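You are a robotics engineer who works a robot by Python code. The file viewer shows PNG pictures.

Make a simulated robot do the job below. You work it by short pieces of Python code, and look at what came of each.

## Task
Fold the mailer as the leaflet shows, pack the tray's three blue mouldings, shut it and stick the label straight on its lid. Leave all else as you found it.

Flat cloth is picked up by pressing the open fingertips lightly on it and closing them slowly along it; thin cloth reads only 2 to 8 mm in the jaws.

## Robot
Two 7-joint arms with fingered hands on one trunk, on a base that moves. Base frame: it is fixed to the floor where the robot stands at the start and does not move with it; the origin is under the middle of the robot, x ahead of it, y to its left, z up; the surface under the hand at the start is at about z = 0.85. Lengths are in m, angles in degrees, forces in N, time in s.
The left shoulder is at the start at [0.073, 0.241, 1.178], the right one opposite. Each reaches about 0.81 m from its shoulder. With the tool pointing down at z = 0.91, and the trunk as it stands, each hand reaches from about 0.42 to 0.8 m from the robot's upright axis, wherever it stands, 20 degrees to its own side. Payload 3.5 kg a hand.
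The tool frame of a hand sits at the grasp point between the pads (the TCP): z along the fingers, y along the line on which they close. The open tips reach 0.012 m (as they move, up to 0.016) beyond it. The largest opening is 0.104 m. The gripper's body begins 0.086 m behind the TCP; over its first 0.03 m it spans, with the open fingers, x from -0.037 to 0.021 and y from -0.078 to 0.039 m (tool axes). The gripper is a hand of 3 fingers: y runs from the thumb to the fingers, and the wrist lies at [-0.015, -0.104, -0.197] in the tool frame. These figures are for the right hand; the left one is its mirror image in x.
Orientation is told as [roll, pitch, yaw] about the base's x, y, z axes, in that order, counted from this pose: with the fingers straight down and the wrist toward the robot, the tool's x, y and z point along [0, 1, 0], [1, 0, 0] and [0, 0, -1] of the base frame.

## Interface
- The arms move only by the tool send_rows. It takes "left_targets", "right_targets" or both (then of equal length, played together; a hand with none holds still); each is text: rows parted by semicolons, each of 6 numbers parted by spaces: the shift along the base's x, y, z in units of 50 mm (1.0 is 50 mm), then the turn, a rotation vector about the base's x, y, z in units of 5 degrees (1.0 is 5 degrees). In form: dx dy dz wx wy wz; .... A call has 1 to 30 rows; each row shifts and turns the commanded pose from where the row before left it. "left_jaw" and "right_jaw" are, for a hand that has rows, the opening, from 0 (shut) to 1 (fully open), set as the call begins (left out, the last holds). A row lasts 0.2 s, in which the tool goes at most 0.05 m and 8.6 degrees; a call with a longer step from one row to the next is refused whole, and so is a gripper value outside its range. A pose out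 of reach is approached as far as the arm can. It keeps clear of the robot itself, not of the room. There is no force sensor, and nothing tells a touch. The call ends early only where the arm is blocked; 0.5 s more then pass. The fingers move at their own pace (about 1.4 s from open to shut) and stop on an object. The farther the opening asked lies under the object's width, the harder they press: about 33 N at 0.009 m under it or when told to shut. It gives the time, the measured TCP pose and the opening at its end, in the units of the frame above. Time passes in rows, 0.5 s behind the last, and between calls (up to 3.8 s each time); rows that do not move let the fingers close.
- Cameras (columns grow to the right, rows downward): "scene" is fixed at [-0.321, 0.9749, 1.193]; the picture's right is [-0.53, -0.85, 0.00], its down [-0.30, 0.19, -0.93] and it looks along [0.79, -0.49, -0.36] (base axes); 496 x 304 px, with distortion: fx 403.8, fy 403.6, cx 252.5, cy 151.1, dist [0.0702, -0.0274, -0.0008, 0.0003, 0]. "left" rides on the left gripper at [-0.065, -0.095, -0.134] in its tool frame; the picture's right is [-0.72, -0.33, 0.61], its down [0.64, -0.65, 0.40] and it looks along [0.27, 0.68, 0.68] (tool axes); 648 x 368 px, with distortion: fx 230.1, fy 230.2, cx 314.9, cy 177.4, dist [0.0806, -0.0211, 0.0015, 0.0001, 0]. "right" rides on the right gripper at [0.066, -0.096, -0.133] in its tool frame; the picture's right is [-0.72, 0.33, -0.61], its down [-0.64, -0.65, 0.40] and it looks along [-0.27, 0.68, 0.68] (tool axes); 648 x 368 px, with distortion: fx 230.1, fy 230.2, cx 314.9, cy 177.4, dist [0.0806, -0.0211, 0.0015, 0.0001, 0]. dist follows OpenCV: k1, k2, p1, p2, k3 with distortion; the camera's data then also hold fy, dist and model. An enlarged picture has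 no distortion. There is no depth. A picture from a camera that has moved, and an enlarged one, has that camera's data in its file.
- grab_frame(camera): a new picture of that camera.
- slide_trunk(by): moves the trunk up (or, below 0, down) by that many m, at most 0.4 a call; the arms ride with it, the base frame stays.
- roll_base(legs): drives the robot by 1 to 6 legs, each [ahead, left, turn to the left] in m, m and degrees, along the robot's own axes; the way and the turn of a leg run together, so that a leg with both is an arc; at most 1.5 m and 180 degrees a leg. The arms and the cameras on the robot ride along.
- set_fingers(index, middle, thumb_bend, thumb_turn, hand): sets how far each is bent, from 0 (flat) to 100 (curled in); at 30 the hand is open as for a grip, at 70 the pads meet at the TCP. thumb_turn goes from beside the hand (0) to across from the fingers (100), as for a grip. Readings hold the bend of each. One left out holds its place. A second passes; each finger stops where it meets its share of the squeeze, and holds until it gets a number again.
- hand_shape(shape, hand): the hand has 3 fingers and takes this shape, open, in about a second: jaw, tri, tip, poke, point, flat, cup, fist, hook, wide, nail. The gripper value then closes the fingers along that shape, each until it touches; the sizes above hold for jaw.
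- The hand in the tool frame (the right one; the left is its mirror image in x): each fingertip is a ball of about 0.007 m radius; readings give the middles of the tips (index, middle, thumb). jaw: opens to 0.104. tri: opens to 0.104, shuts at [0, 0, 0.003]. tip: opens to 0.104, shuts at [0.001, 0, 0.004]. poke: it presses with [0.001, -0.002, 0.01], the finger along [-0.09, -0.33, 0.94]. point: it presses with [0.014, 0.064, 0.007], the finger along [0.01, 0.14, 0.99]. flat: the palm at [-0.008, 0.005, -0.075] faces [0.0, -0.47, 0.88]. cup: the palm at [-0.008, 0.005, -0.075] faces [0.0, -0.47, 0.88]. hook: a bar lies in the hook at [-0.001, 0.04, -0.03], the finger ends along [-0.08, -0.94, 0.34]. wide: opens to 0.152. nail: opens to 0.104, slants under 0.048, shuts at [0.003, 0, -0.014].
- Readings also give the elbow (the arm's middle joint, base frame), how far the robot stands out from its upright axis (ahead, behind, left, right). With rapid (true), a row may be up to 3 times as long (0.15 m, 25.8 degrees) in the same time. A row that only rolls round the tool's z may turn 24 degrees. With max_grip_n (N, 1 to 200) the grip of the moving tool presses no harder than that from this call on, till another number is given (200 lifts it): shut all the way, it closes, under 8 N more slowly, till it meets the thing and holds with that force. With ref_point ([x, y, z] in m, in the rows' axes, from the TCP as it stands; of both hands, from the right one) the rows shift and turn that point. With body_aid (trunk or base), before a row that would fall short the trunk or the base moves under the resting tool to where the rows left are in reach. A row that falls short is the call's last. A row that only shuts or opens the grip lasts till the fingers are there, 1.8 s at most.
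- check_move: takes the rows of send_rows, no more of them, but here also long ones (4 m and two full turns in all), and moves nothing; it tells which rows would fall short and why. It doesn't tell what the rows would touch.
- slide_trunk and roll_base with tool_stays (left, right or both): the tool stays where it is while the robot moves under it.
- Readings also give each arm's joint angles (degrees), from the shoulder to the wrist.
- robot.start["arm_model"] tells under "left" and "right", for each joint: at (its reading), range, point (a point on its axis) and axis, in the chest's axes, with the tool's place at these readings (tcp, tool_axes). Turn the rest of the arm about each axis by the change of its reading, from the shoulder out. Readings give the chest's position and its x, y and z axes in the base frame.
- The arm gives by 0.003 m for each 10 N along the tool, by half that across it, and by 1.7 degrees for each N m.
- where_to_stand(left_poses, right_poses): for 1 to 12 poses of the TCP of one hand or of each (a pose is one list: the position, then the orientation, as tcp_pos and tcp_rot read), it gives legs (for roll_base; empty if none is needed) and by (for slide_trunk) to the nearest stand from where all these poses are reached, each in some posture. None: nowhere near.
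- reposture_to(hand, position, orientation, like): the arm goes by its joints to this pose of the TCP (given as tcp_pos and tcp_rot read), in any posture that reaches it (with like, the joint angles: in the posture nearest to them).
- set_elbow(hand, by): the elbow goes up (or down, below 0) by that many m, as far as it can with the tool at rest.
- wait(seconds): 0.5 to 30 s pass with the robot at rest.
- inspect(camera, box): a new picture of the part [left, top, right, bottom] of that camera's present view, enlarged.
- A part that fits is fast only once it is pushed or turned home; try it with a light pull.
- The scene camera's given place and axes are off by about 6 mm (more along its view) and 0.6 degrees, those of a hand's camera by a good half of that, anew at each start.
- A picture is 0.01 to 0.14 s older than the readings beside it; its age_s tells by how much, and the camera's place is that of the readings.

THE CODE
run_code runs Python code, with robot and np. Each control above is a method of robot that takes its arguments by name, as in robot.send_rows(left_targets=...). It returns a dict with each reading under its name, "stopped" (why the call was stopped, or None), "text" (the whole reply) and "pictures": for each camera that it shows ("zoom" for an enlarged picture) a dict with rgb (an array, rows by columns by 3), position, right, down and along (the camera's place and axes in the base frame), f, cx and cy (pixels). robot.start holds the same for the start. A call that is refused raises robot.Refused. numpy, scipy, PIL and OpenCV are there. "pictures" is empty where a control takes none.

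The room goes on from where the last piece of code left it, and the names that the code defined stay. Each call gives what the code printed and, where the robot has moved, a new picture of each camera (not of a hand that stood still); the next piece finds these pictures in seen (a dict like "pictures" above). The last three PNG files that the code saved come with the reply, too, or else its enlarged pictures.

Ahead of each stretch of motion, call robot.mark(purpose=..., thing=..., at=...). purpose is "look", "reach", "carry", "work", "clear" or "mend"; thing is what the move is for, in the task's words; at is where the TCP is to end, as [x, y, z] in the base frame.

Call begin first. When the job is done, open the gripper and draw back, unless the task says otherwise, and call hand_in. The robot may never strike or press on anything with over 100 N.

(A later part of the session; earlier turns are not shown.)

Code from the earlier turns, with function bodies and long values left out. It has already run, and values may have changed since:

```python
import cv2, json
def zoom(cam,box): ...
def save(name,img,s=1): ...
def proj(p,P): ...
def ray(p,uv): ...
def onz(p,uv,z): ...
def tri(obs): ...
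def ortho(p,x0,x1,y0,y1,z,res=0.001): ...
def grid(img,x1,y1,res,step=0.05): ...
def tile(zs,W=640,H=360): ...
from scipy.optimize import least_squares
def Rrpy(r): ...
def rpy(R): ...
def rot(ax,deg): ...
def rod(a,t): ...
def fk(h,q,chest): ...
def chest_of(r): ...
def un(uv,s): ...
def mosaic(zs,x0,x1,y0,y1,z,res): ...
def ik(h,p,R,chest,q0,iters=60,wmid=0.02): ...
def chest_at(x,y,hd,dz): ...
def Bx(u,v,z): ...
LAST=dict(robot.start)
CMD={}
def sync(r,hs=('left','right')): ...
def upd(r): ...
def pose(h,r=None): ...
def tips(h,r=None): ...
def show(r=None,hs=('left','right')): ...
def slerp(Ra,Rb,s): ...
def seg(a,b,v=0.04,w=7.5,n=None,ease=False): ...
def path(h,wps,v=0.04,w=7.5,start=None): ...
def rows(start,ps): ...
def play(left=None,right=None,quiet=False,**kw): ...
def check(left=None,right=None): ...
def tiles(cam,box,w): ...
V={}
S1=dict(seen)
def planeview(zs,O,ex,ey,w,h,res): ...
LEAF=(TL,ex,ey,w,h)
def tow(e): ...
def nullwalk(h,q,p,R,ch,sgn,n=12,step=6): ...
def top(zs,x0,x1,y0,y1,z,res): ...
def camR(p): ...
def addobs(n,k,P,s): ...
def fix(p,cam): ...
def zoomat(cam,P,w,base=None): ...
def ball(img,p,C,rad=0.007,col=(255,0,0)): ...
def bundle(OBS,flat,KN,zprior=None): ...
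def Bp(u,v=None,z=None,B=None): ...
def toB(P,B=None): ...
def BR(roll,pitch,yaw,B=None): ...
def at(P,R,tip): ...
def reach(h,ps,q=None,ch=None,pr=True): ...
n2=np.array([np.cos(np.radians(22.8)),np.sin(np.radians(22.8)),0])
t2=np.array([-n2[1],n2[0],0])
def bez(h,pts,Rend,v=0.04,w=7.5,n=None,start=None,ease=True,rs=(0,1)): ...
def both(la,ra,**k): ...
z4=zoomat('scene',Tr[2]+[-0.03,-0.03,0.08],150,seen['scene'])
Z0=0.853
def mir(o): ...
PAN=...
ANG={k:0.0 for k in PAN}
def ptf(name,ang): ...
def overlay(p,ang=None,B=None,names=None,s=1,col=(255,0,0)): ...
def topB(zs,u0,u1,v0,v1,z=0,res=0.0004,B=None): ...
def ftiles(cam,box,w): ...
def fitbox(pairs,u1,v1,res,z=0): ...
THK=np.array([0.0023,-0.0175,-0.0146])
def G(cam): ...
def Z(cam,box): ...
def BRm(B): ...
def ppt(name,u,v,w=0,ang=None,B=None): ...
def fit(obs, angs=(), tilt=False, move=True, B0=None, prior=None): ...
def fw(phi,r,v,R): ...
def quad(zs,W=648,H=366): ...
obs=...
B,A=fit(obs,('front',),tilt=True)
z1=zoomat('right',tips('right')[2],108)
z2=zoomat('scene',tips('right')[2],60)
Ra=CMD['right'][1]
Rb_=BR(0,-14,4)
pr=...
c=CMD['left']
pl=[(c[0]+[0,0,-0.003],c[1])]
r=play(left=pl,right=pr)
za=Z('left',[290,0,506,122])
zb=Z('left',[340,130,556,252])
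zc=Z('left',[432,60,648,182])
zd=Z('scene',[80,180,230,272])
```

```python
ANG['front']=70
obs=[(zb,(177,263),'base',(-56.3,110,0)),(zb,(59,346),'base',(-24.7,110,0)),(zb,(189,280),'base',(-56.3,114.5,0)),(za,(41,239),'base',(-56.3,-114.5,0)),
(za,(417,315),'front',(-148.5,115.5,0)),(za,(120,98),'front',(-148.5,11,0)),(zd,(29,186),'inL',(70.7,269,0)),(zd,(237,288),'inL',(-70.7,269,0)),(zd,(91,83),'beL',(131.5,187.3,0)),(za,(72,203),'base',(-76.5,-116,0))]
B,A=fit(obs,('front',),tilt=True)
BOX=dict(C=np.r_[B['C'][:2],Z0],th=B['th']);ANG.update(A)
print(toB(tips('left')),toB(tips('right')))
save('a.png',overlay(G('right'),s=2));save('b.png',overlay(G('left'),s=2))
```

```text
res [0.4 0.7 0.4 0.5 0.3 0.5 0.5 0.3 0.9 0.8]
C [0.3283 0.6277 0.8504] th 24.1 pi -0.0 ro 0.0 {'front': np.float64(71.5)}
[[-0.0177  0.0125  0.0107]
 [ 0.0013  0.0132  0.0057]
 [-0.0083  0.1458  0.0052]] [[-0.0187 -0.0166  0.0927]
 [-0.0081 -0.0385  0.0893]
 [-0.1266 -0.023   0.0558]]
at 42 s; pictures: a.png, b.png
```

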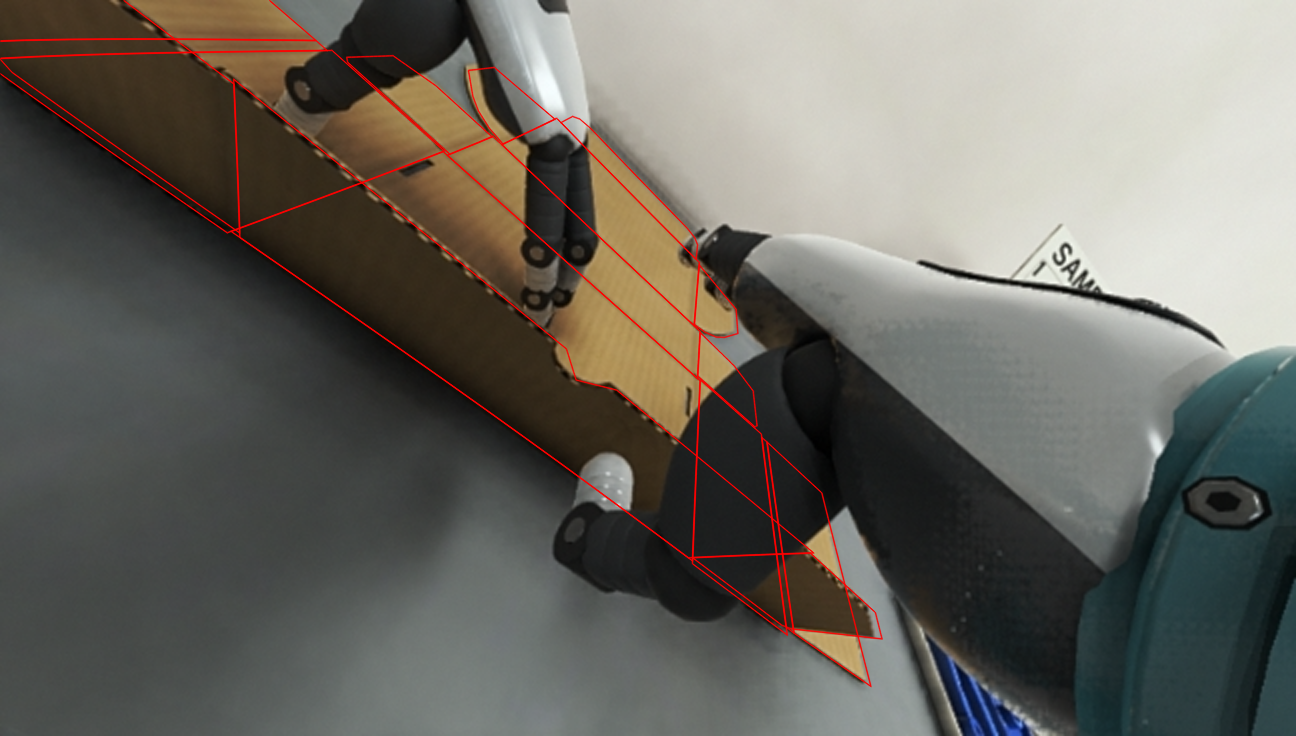

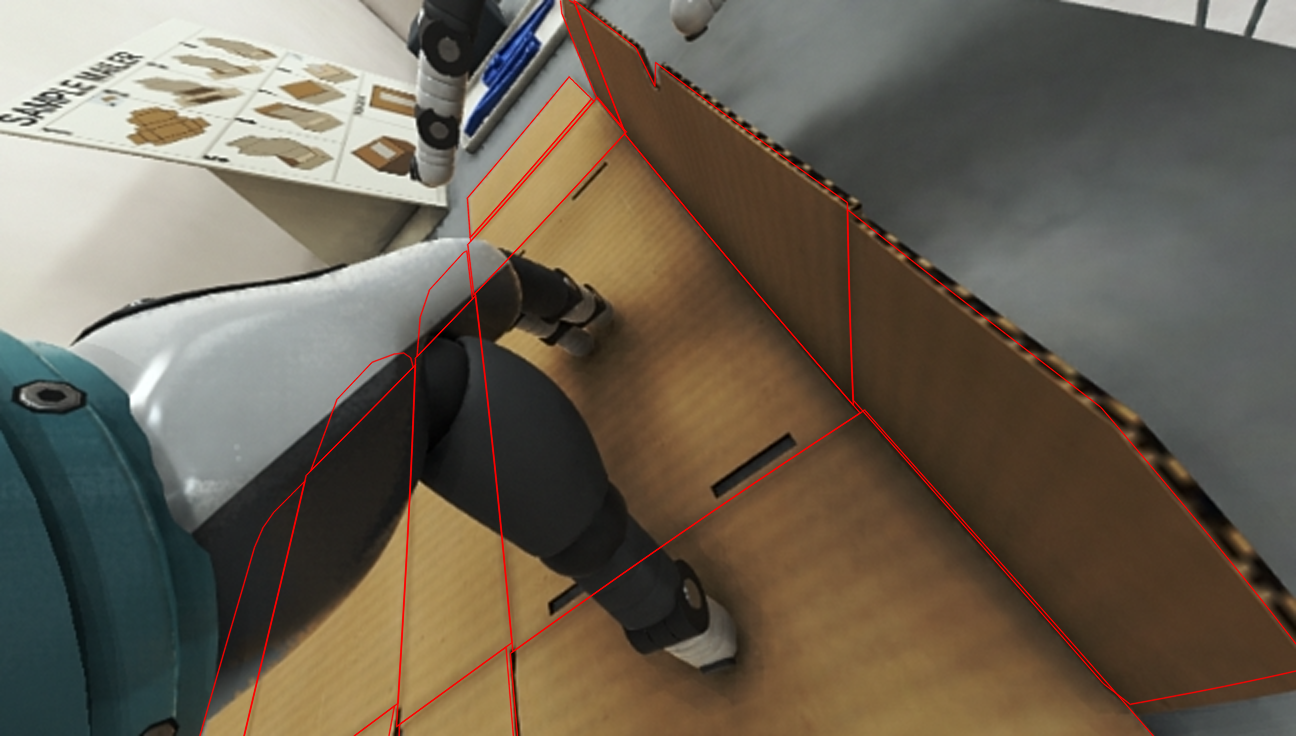

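```python
c=CMD['left'];ph=Bp(toB(c[0])+[0.021,-0.022,0]);ph[2]=c[0][2];Rl=BR(0,1.2,-88)
pl=[(c[0]+[0,0,0.012],c[1]),((c[0]+ph)/2+[0,0,0.016],slerp(c[1],Rl,0.5)),(ph+[0,0,0.014],Rl),(ph+[0,0,0.005],Rl),(ph,Rl),(ph,Rl)]
Rb_=BR(0,-14,-9)
pr=seg(CMD['right'],fw(66,65,-0.021,Rb_),n=6)
pr+=[fw(p,r_,-0.021,Rb_) for p,r_ in ((76,65),(86,64),(96,62.5),(106,61),(116,59),(125,57),(133,55.5),(137,55),(137,55),(128,57),(114,60),(100,62),(86,63),(76,64))]
check(left=pl,right=pr)
robot.mark(purpose='work',thing='mailer front wall',at=pr[13][0].round(3).tolist())
r=play(left=pl,right=pr);print(toB(tips('left')),toB(tips('right')))
ANG['front']=88
za=Z('left',[270,0,486,122]);zb=Z('left',[340,130,556,252]);zc=Z('left',[340,230,556,352]);zd=Z('scene',[80,180,230,272])
save('a.png',quad([za,zb,zc,zd]))
```

```text
every row is in reach
left fingertips at the last pose, as now bent (base frame): [[0.333, 0.621, 0.856], [0.35, 0.629, 0.851], [0.287, 0.747, 0.856]]
right fingertips at the last pose, as now bent (base frame): [[0.345, 0.602, 0.95], [0.361, 0.584, 0.946], [0.243, 0.565, 0.913]]
t 46.1 stopped None
left [0.3096 0.6884 0.8593] [  0.3   0.7 -64. ] err mm [ 3.4 -2.5  4.5] deg [-0.3 -0.5 -0.1] gap 0.1187 fingers [20.0, 19.0, 13.0, 100.0]
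   q [58.3, 9.2, -51.4, 42.2, 78.7, -66.7, -71.4] tips [[-0.007, 0.0731, -0.0038], [0.0103, 0.0775, -0.0019], [0.006, -0.0607, -0.0009]]
right [0.2639 0.5671 0.9017] [ -0.1 -14.2  15.4] err mm [-0.1 -2.8 -0.9] deg [-0.  -0.2  0.3] gap 0.1007 fingers [0.0, 0.0, 50.0, 100.0]
   q [27.5, 8.2, -57.2, 103.0, -21.6, -85.3, 62.6] tips [[0.0111, 0.0952, -0.0243], [-0.0106, 0.105, -0.0184], [0.0029, -0.0184, -0.0148]]
[[ 0.0031 -0.0103  0.0092]
 [ 0.0206 -0.0141  0.0073]
 [ 0.0117  0.1239  0.008 ]] [[ 0.0035 -0.031   0.0956]
 [ 0.011  -0.0542  0.0923]
 [-0.1043 -0.0228  0.0585]]
at 46 s; pictures: scene, right, left, a.png
```

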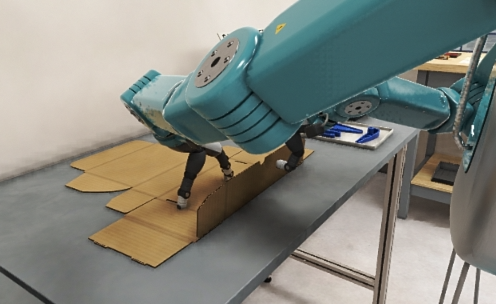

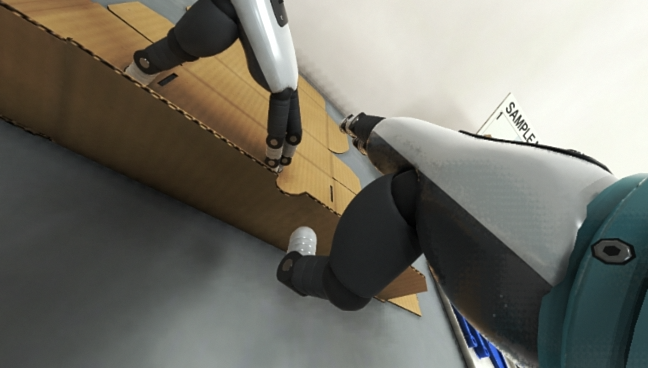

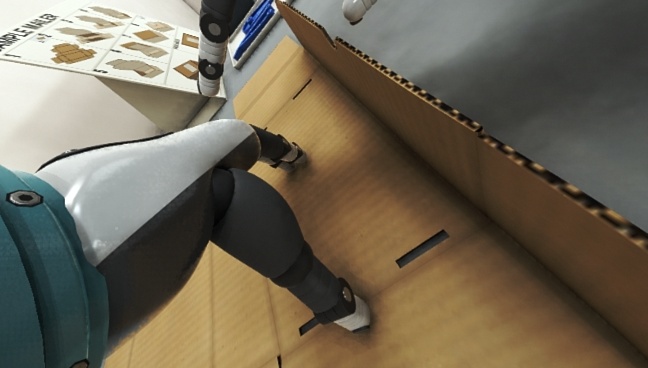

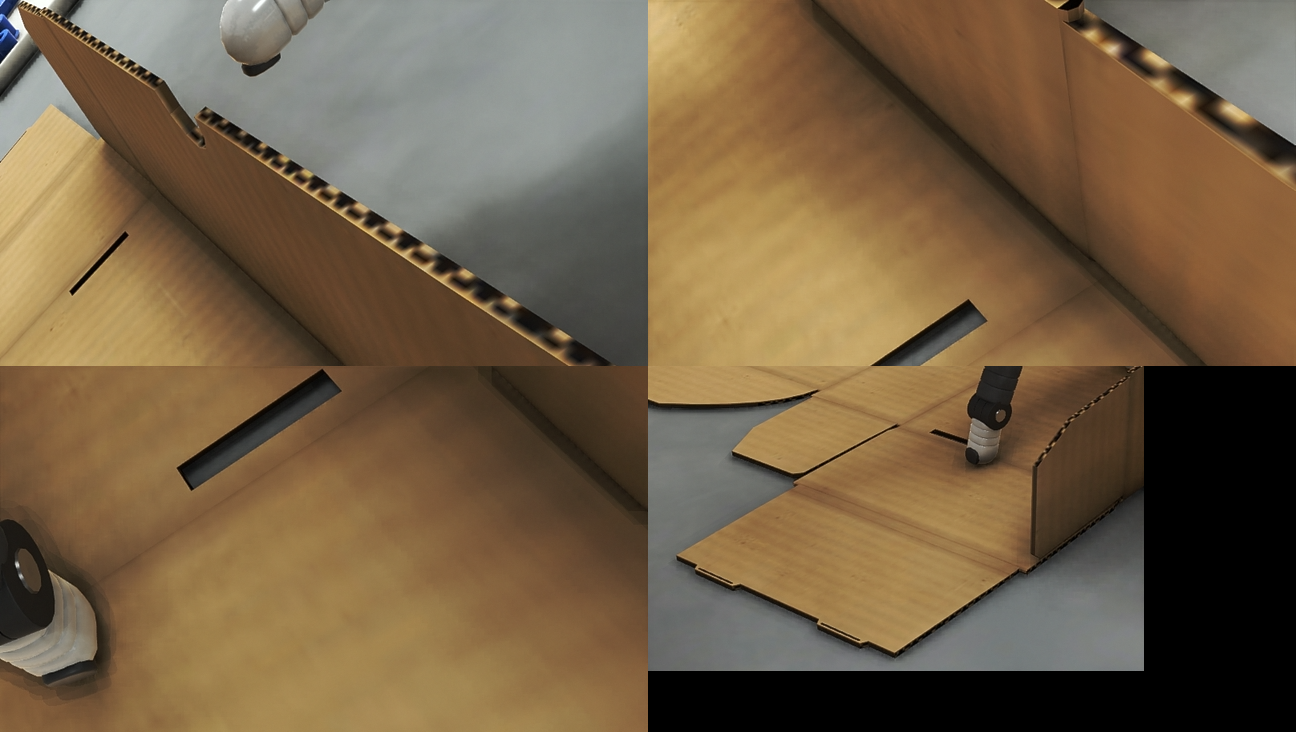

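```python
obs=[(zb,(321,300),'base',(-56.3,110,0)),(zc,(177,102),'base',(-24.7,110,0)),(zb,(339,320),'base',(-56.3,114.5,0)),(za,(126,232),'base',(-56.3,-114.5,0)),(za,(52,104),'inR',(-70.7,-269,0)),
(zb,(412,9),'front',(-148.5,115.5,0)),(za,(198,113),'front',(-148.5,11,0)),(zd,(28,191),'inL',(70.7,269,0)),(zd,(246,287),'inL',(-70.7,269,0)),(zd,(84,86),'beL',(131.5,187.3,0)),(zd,(384,101),'feL',(-131.3,187.3,0))]
B,A=fit(obs,('front',),tilt=True)
BOX=dict(C=np.r_[B['C'][:2],Z0],th=B['th']);ANG.update(A)
print(toB(tips('left')),toB(tips('right')))
print('leaflet corners',toB(LEAF[0]),toB([0.5429,0.3998,0.85]),'robot',toB([*LAST['robot x, y, heading'][:2],0]),LAST['robot x, y, heading'])
im=topB([fix(p,'left') for p in V['L1']+V['L4']]+[fix(p,'right') for p in V['R4']][:0],-0.25,0.5,-0.7,0.45,-0.003,0.001)
im2=topB([fix(p,'scene') for p in V['S1']]+[fix(S1['scene'],'scene')][:0],-0.25,0.5,-0.7,0.45,-0.003,0.001)
for i in (im,im2):
    for n in PAN:
        P=np.array([toB(ppt(n,u,v)) for u,v in PAN[n][3]]);cv2.polylines(i,[np.c_[(0.45-P[:,1])*1000,(0.5-P[:,0])*1000].round().astype(np.int32)],True,(0,255,0),1)
save('a.png',grid(im,0.5,0.45,0.001));save('b.png',grid(im2,0.5,0.45,0.001))
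```

```text
res [0.3 0.7 0.3 0.1 0.3 0.5 0.9 0.5 0.5 0.3 1. ]
C [0.3347 0.6296 0.8505] th 25.9 pi -0.0 ro -0.2 {'front': np.float64(84.7)}
[[-0.0038 -0.0093  0.0092]
 [ 0.0135 -0.0137  0.0073]
 [ 0.009   0.1245  0.008 ]] [[-0.0041 -0.0301  0.0956]
 [ 0.0027 -0.0534  0.0923]
 [-0.1116 -0.0185  0.0585]]
leaflet corners [ 0.2424 -0.3045  0.2524] [ 0.0868 -0.2977 -0.003 ] robot [-0.5545  0.0344 -0.853 ] [-0.179, 0.4182, 21.3]
at 46 s; pictures: a.png, b.png
```

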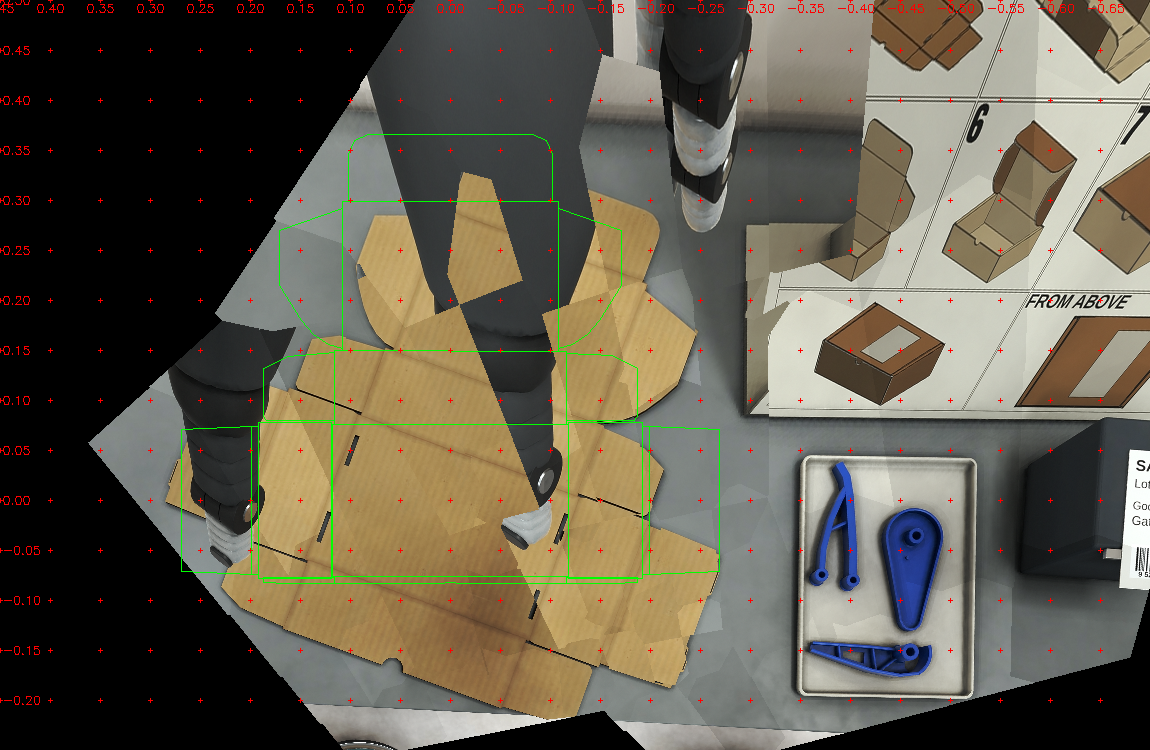

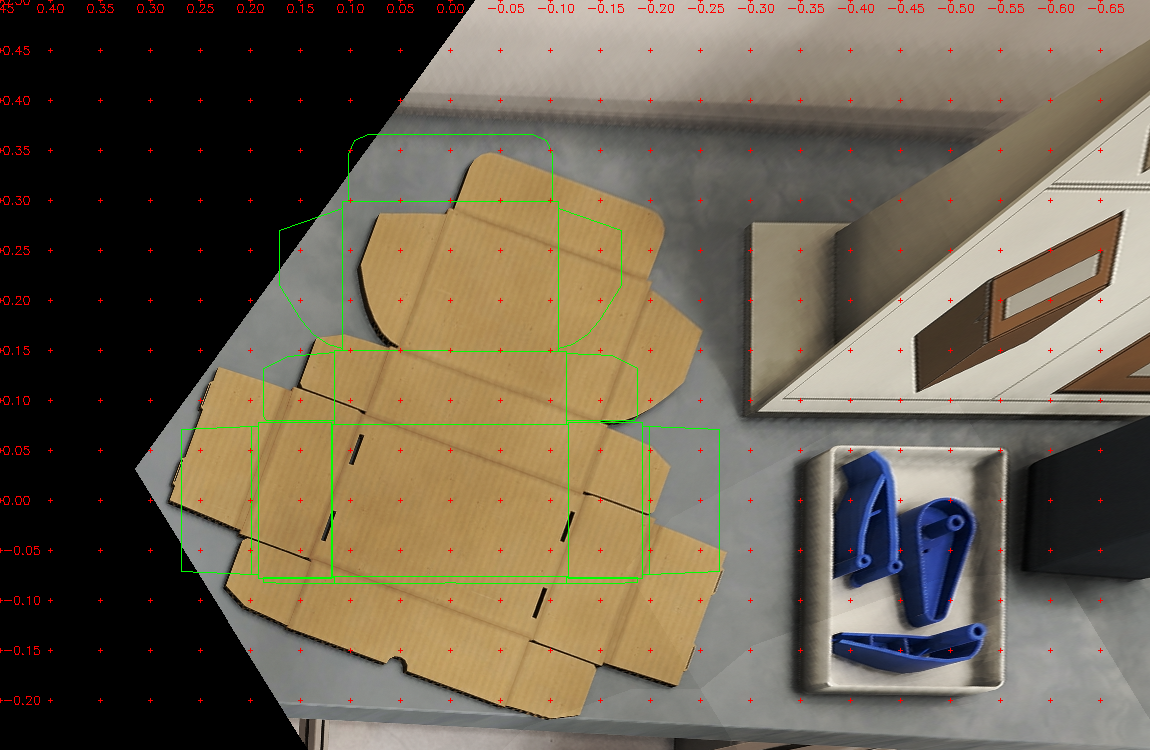

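```python
def finger(tip,x0):
    M=np.array([x0,0.029,-0.076]);L=(0.046,0.029,0.0152)
    def fkf(a):
        t1=a[0];t2=t1-a[1];t3=t2-0.55*a[1];P=[M]
        for l,t in zip(L,(t1,t2,t3)): P.append(P[-1]+l*np.array([0,np.sin(t),np.cos(t)]))
        return np.array(P)
    s=least_squares(lambda a:np.r_[(fkf(a)[-1]-tip)[1:]*1000,0.01*(a[1]-0.5)],[0.6,0.6],bounds=([-1,0],[1.4,2.2]));P=fkf(s.x)
    for i,f in enumerate((0,0.5,0.83,1)): P[i]+=f*(tip-fkf(s.x)[-1])
    return P
def handcaps(T,hook=False):
    # T: the three tips in the right hand's tool frame
    T=np.array(T,float);C=[]
    for nm,t,x0 in (('index',T[0],0.012),('middle',T[1],-0.014)):
        P=finger(t,x0);C+=[(nm+'1',P[0],P[1],0.0095),(nm+'2',P[1],P[2],0.0095),(nm+'3',P[2],P[3],0.0075)]
    t=T[2];cm=np.array([0.003,-0.044,-0.103])
    if hook: ip=t+[0,-0.0215,-0.004];mc=np.array([0.002,-0.048,-0.058])
    else:
        d=(t-cm)/np.linalg.norm(t-cm);ip=t-0.022*d;mc=t-0.061*d
    C+=[('thumb1',cm,mc,0.015),('thumb2',mc,ip,0.0108),('thumb3',ip,t,0.008)]
    C+=[('knuckles',np.array([0.012,0.026,-0.082]),np.array([-0.016,0.026,-0.082]),0.012)]
    for x in (0.002,-0.016): C+=[('palm',np.array([x,0.015,-0.095]),np.array([x-0.006,-0.055,-0.14]),0.02)]
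    C+=[('flange',np.array([-0.015,-0.07,-0.152]),np.array([-0.015,-0.08,-0.165]),0.036),('wrist',np.array([-0.015,-0.104,-0.197]),np.array([-0.015,-0.11,-0.205]),0.046),
        ('cam',np.array([0.069,-0.104,-0.141]),np.array([0.072,-0.11,-0.147]),0.022),('bracket',np.array([0.069,-0.11,-0.147]),np.array([0.0,-0.085,-0.155]),0.01)]
    return C
def caps(h,T=None,hook=False):
    m=np.array([-1,1,1]) if h=='left' else np.ones(3);T=np.array(T if T is not None else LAST[h+'_fingertips'])
    return [(n,a*m,b*m,r) for n,a,b,r in handcaps(T*m,hook)]
def wpts(C,ps,k=5):
    p,R=ps;P=[];r=[];nm=[]
    for n,a,b,rad in C:
        for s in np.linspace(0,1,k): P.append(p+R@(a+(b-a)*s));r.append(rad);nm.append(n)
    return np.array(P),np.array(r),nm
def pdist(name,P,ang=None,B=None):
    B=B or BOX;R,t=ptf(name,{**ANG,**(ang or {})});Q=((P-B['C'])@BRm(B)-t)@R;o=np.array(PAN[name][3],np.float32)
    d=np.array([max(0,-cv2.pointPolygonTest(o,(float(q[0]*1000),float(q[1]*1000)),True))/1000 for q in Q])
    return np.hypot(d,np.maximum(np.abs(Q[:,2]+0.0015)-0.0015,0))
def clear(C,ps,ang=None,B=None,other=None,lim=0.008,skip=()):
    P,r,nm=wpts(C,ps);out={}
    def note(key,d):
        for n in set(nm):
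            if n in skip: continue
            x=min(d[i] for i in range(len(nm)) if nm[i]==n)
            if x<lim: out[n+'-'+key]=round(x*1000,1)
    for name in PAN: note(name,pdist(name,P,ang,B)-r)
    note('table',P[:,2]-r-(Z0-0.003))
    TL,ex,ey,w,h=LEAF;a=np.clip((P-TL)@ex,-0.01,w+0.01);b=np.clip((P-TL)@ey,-0.01,h)
    note('leaflet',np.linalg.norm(P-(TL+a[:,None]*ex+b[:,None]*ey),axis=1)-r-0.015)
    if other:
        P2,r2,_=wpts(*other);note('other',(np.linalg.norm(P[:,None]-P2[None],axis=2)-r2[None]).min(1)-r-0.008)
    return out
def drawhand(im,p,C,ps,s=1,col=(255,0,0)):
    P,r,nm=wpts(C,ps,2);q=dict(p)
    if s!=1: q.update(f=p['f']*s,fy=p.get('fy',p['f'])*s,cx=(p['cx']+.5)*s-.5,cy=(p['cy']+.5)*s-.5)
    for c,rad in zip(P,r): ball(im,q,c,rad,col)
z1=Z('right',[110,0,400,175]);im1=cv2.resize(z1['rgb'],None,fx=1.5,fy=1.5,interpolation=cv2.INTER_CUBIC);drawhand(im1,z1,caps('left'),pose('left'),1.5)
save('a.png',im1)
im=z4['rgb'].copy();im=cv2.resize(im,None,fx=2,fy=2,interpolation=cv2.INTER_CUBIC)
drawhand(im,z4,caps('right',[[0.0016,0.0177,-0.0141],[-0.0087,-0.004,-0.0463],[0.0023,-0.0175,-0.0146]],True),(np.array([0.1358,0.4731,0.8766]),Rrpy([-0.3,-9.9,67.8])),2);save('b.png',im)
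```

```text
at 46 s; pictures: a.png, b.png
```

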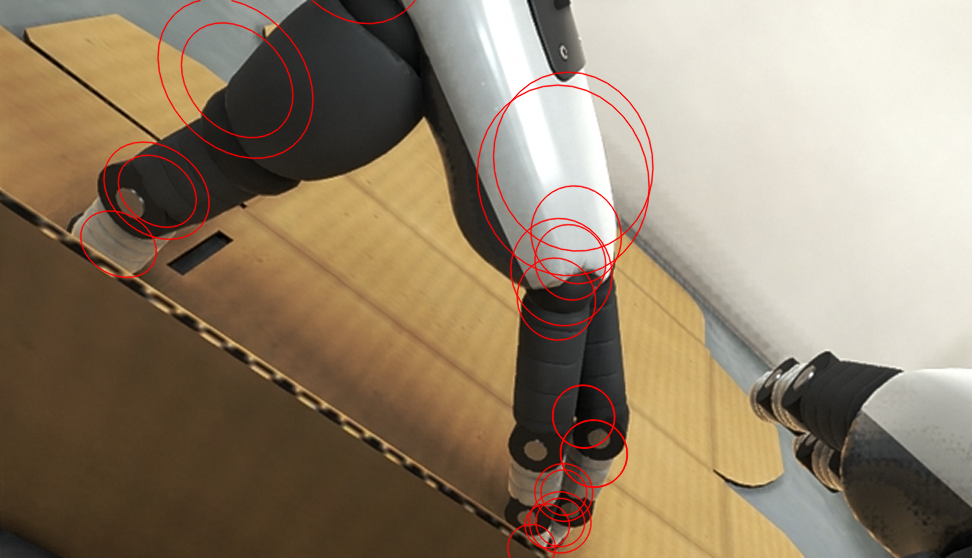

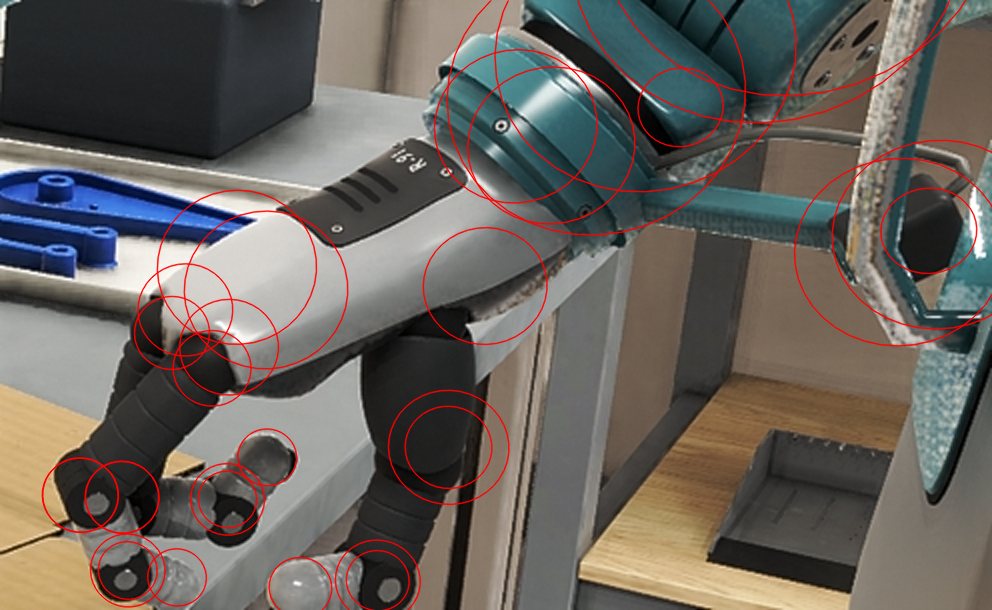

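```python
def handcaps(T,hook=False):
    T=np.array(T,float);C=[]
    for nm,t,x0 in (('index',T[0],0.011),('middle',T[1],-0.014)):
        P=finger(t,x0);C+=[(nm+'1',P[0],P[1],0.0095),(nm+'2',P[1],P[2],0.0092),(nm+'3',P[2],P[3],0.0073)]
    t=T[2];cm=np.array([0.003,-0.034,-0.097])
    if hook: ip=t+[0,-0.0215,-0.004];mc=np.array([0.002,-0.040,-0.058])
    else:
        d=(t-cm)/np.linalg.norm(t-cm);ip=t-0.022*d;mc=t-0.058*d
    C+=[('thumb1',cm,mc,0.015),('thumb2',mc,ip,0.0105),('thumb3',ip,t,0.0078)]
    C+=[('knuckles',np.array([0.010,0.024,-0.080]),np.array([-0.015,0.024,-0.080]),0.012)]
    for x in (0.002,-0.014): C+=[('palm',np.array([x,0.008,-0.092]),np.array([x-0.006,-0.05,-0.135]),0.018)]
    C+=[('flange',np.array([-0.015,-0.062,-0.15]),np.array([-0.015,-0.075,-0.165]),0.035),('wrist',np.array([-0.015,-0.104,-0.197]),np.array([-0.015,-0.11,-0.205]),0.046),
        ('cam',np.array([0.068,-0.102,-0.139]),np.array([0.070,-0.108,-0.145]),0.018),('bracket',np.array([0.062,-0.10,-0.142]),np.array([0.0,-0.075,-0.145]),0.009)]
    return C
def Rzy(z,y,B=None):
    z=np.array(z,float);z/=np.linalg.norm(z);y=np.array(y,float);y-=z*(y@z);y/=np.linalg.norm(y)
    return rot([0,0,1],(B or BOX)['th'])@np.stack([np.cross(y,z),y,z],1)
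def jawtips(g):
    y=g/2+0.008;return np.array([[0.006,y,0.0036],[-0.011,y+0.0004,0.0044],[0,-y,0.003]])
BOX2=dict(C=0.4685*n2+0.452*t2+[0,0,Z0],th=21.5)
TJ=jawtips(0.03);CJ=caps('right',TJ);FT=TJ[:2].mean(0)
Rs=BR(0,42,-120,BOX2)
p_hover=at(Bp(0.19,-0.172,0.05,BOX2),Rs,FT);p_scoop=at(Bp(0.197,-0.163,0.007,BOX2),Rs,FT)
Rmid=Rzy([0.35,0.6,-0.7],[0.7,-0.7,-0.2],BOX2)
pr=path('right',[(CMD['right'][0]+[0,0,0.05],None),(Bp(-0.02,-0.22,0.13,BOX2),Rmid),p_hover,p_scoop])
o=reach('right',pr);print(clear(CJ,p_scoop,B=BOX2))
# the arc
def backpose(phi,r,v,dl,yawin,down,rollk,B):
    ang={'back':phi,'lid':dl};P=ppt('lid',76.5+r,v*1000,-10.5,ang,B)
    n=np.array([np.sin(np.radians(rollk)),0,-np.cos(np.radians(rollk))]);e=np.array([np.cos(np.radians(rollk)),0,np.sin(np.radians(rollk))])
    z=np.array([0,1.,0])*np.cos(np.radians(down))+n*np.sin(np.radians(down));z=rot(-n,-yawin)@z
    return at(P,Rzy(z,n,B),FT),ang
arc=[]
for phi,r,v,dl,yi,dn,rk in ((10,115,-0.14,3,25,40,5),(20,110,-0.13,5,15,25,18),(35,100,-0.115,6,5,12,33),(55,95,-0.105,8,-8,8,52),(75,95,-0.10,9,-15,5,72),(95,95,-0.10,9,-18,0,85),(110,95,-0.10,9,-20,0,88),(125,95,-0.10,9,-25,0,88)):
    ps,ang=backpose(phi,r,v,dl,yi,dn,rk,BOX2);arc.append(ps);print(phi,toB(ps[0],BOX2).round(3),clear(CJ,ps,ang,BOX2))
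o2=reach('right',path('right',arc,start=p_scoop),o[-1][0])
```

```text
right 0 [ 28.   7. -56. 106. -21. -89.  59.] err 0.0000 mg 25 elbow [-0.39 -0.23  0.16]
  right 4 [ 18.  10. -38. 121. -15. -90.  62.] err 0.0000 mg 22 elbow [-0.43 -0.25  0.14]
  right 9 [  5.  16.  -9. 131.   8. -83.  75.] err 0.0000 mg 12 elbow [-0.5  -0.29  0.14]
  right 13 [ 20.  10.  -9. 113.   7. -95.  93.] err 0.0000 mg 19 elbow [-0.42 -0.26  0.15]
  right 18 [ 51.  -1.  -9.  59.   6. -95. 117.] err 0.0000 mg 19 elbow [-0.29 -0.22  0.24]
  right 22 [ 76.  -5.  -6.   3.   8. -66. 125.] err 0.0366 mg 0 elbow [-0.23 -0.2   0.36]
  worst err 0.0366, least margin 0
{'index3-wingR': np.float64(0.6), 'middle3-wingR': np.float64(-0.1), 'middle2-table': np.float64(0.9), 'index2-table': np.float64(1.2), 'index3-table': np.float64(3.1), 'middle3-table': np.float64(2.3)}
10 [ 0.197 -0.13   0.033] {'middle2-wingR': np.float64(-1.3), 'index2-wingR': np.float64(0.3), 'index3-wingR': np.float64(0.9), 'middle3-wingR': np.float64(-0.5), 'middle2-table': np.float64(2.4), 'index2-table': np.float64(4.2), 'index3-table': np.float64(6.1), 'middle3-table': np.float64(4.3)}
20 [ 0.18  -0.125  0.054] {'middle2-wingR': np.float64(2.6), 'index2-wingR': np.float64(4.1), 'index3-wingR': np.float64(0.8), 'middle3-wingR': np.float64(-0.4)}
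35 [ 0.153 -0.114  0.073] {'index3-lid': np.float64(4.7), 'middle3-lid': np.float64(1.9), 'middle2-wingR': np.float64(5.6), 'index3-wingR': np.float64(1.1), 'middle3-wingR': np.float64(-0.7)}
55 [ 0.121 -0.105  0.091] {'index3-lid': np.float64(1.6), 'middle3-lid': np.float64(-1.2), 'middle2-wingR': np.float64(6.3), 'index3-wingR': np.float64(2.2), 'middle3-wingR': np.float64(-0.9)}
75 [ 0.087 -0.101  0.101] {'middle2-lid': np.float64(8.0), 'index3-lid': np.float64(1.7), 'middle3-lid': np.float64(-1.3), 'index1-wingR': np.float64(6.0), 'middle2-wingR': np.float64(7.1), 'palm-wingR': np.float64(4.6), 'index3-wingR': np.float64(5.7), 'knuckles-wingR': np.float64(1.3), 'middle3-wingR': np.float64(1.0)}
95 [ 0.052 -0.103  0.102] {'middle2-lid': np.float64(7.8), 'index3-lid': np.float64(2.7), 'middle3-lid': np.float64(-2.3), 'middle2-wingR': np.float64(7.1), 'palm-wingR': np.float64(2.4), 'index3-wingR': np.float64(6.7), 'middle3-wingR': np.float64(-0.0)}
110 [ 0.027 -0.103  0.097] {'middle2-lid': np.float64(6.2), 'index3-lid': np.float64(4.2), 'middle3-lid': np.float64(-3.8), 'middle2-wingR': np.float64(5.3), 'palm-wingR': np.float64(4.6), 'index3-wingR': np.float64(8.0), 'thumb1-wingR': np.float64(5.3), 'middle3-wingR': np.float64(-1.2)}
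125 [ 0.004 -0.103  0.088] {'middle2-back': np.float64(8.0), 'middle2-lid': np.float64(4.4), 'index3-lid': np.float64(5.7), 'middle3-lid': np.float64(-5.3), 'middle2-wingR': np.float64(3.2), 'thumb2-wingR': np.float64(-5.1), 'thumb3-wingR': np.float64(6.5), 'thumb1-wingR': np.float64(-14.8), 'middle3-wingR': np.float64(-2.6)}
  right 0 [ 72.  -5.  -5.   8.  10. -66. 121.] err 0.0173 mg 5 elbow [-0.24 -0.2   0.34]
  right 4 [ 49.  -1.  -1.  48.  24. -72. 102.] err 0.0000 mg 21 elbow [-0.29 -0.22  0.23]
  right 8 [ 40.   3.   1.  57.  44. -67.  77.] err 0.0000 mg 25 elbow [-0.33 -0.24  0.2 ]
  right 12 [ 34.   6.  -1.  66.  56. -65.  55.] err 0.0000 mg 28 elbow [-0.35 -0.25  0.18]
  right 16 [ 24.   8.  -3.  80.  65. -58.  32.] err 0.0000 mg 30 elbow [-0.4  -0.26  0.16]
  right 20 [  8.  13.  -5.  98.  67. -54.  18.] err 0.0000 mg 35 elbow [-0.48 -0.28  0.14]
  worst err 0.0173, least margin 5
at 46 s; pictures: none, as the robot has not moved
```

```python
c=CMD['left'];Rl=BR(0,0.5,-86);Rl2=BR(0,0.5,-86,BOX2)
a=(Bp(-0.052,0.040,0.0135),Rl);b=(Bp(-0.064,0.038,0.0135,BOX2),Rl2)
pl=[(c[0]+[0,0,0.012],c[1])]+bez('left',[a[0]+[0,0,0.002],a[0]],Rl,n=4,start=(c[0]+[0,0,0.012],c[1]),ease=False)+seg(a,b,n=9,ease=True)
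pm=Bp(0.0,-0.20,0.13,BOX2);Rmid=Rzy([0.35,0.55,-0.75],[0.65,-0.75,-0.2],BOX2)
pr=bez('right',[CMD['right'][0]+[0,0,0.13],pm+[0,0,0.03],pm],Rmid,n=14,rs=(0.15,1))
for i in range(0,14,2): print(i,clear(caps('right',jawtips(0.09)),pr[i],other=(caps('left'),pl[i])))
check(left=pl,right=pr)
robot.mark(purpose='carry',thing='mailer',at=b[0].round(3).tolist())
```

```text
0 {}
2 {}
4 {}
6 {}
8 {}
10 {}
12 {}
every row is in reach
left fingertips at the last pose, as now bent (base frame): [[0.21, 0.54, 0.869], [0.228, 0.543, 0.866], [0.164, 0.666, 0.866]]
right fingertips at the last pose, as now bent (base frame): [[0.416, 0.36, 0.987], [0.414, 0.347, 0.966], [0.313, 0.41, 1.0]]
at 46 s; pictures: scene
```

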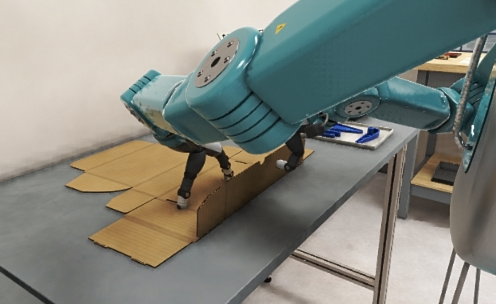

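```python
r=upd(robot.hand_shape(shape='jaw',hand='right'))
r=play(left=pl,right=pr,right_jaw=0.3)
BOX=dict(C=BOX2['C'].copy(),th=BOX2['th'])
save('a.png',overlay(G('right'),s=2));save('b.png',overlay(G('left'),s=2))
```

```text
t 50.6 stopped None
left [0.1852 0.6087 0.8646] [ -0.1   0.6 -64.5] err mm [ 1.9 -1.4 -1.9] deg [0.  0.1 0. ] gap 0.1178 fingers [20.0, 20.0, 14.0, 100.0]
   q [41.3, 26.6, -57.7, 93.9, 66.2, -64.2, -38.2] tips [[-0.0084, 0.0715, -0.0044], [0.0108, 0.0769, 0.0008], [0.0051, -0.0592, 0.0009]]
right [0.3297 0.4102 0.9822] [ 39.1  13.  -26.2] err mm [-0.3 -1.9 -0.8] deg [-0.1  0.1  0.1] gap 0.0302 jaw [58.0, 58.0, 59.0, 100.0]
   q [9.7, 13.0, -8.8, 127.7, 5.3, -89.0, 80.1] tips [[0.0056, 0.0228, 0.0034], [-0.011, 0.022, 0.0041], [0.0, -0.0241, 0.0028]]
at 51 s; pictures: scene, right, left, a.png, b.png
```

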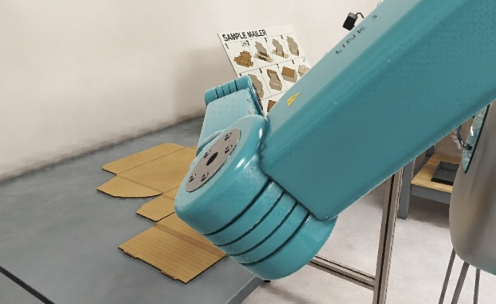

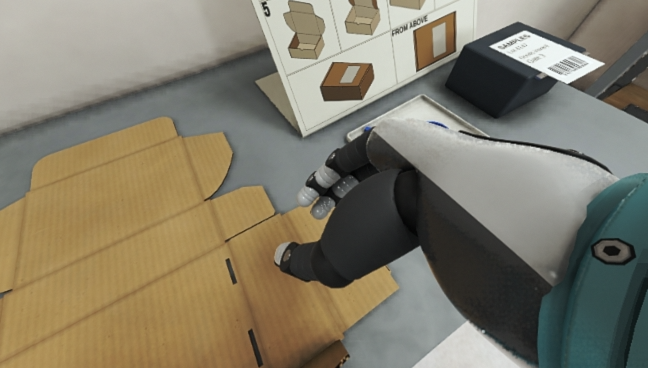

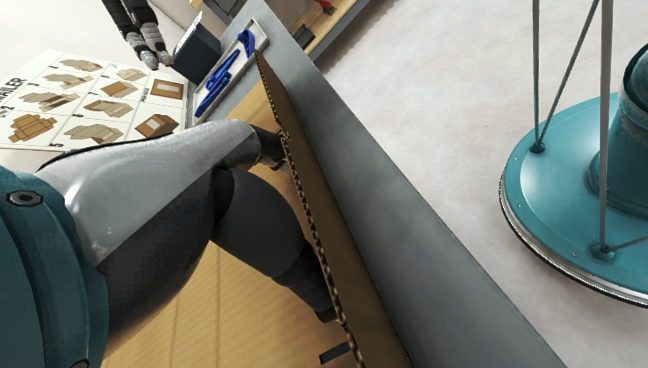

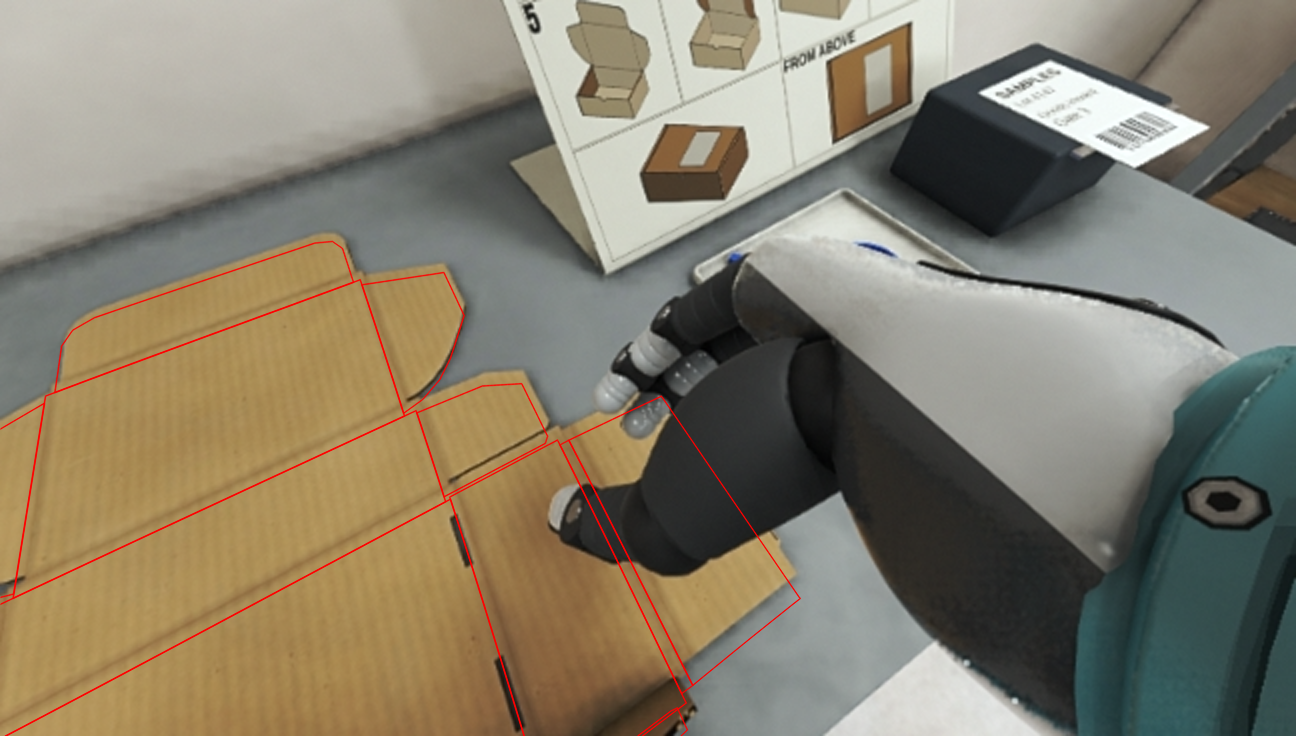

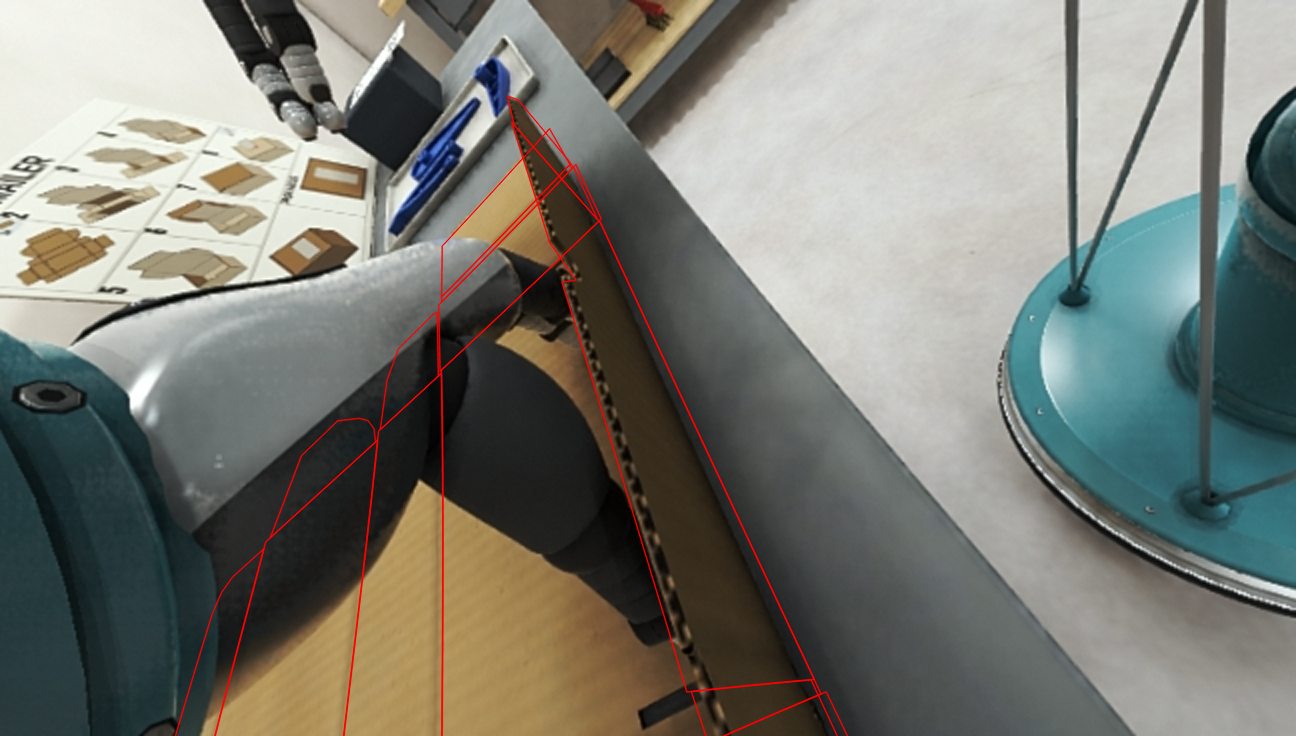

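```python
zr=ftiles('right',[0,100,420,368],160)
save('a.png',grid(topB(zr,-0.12,0.40,-0.32,0.2,z=-0.0015),0.40,0.2,0.0004))
z=zoomat('left',tips('right')[:2].mean(0),108);save('b.png',z['rgb'])
```

```text
at 51 s; pictures: a.png, b.png
```

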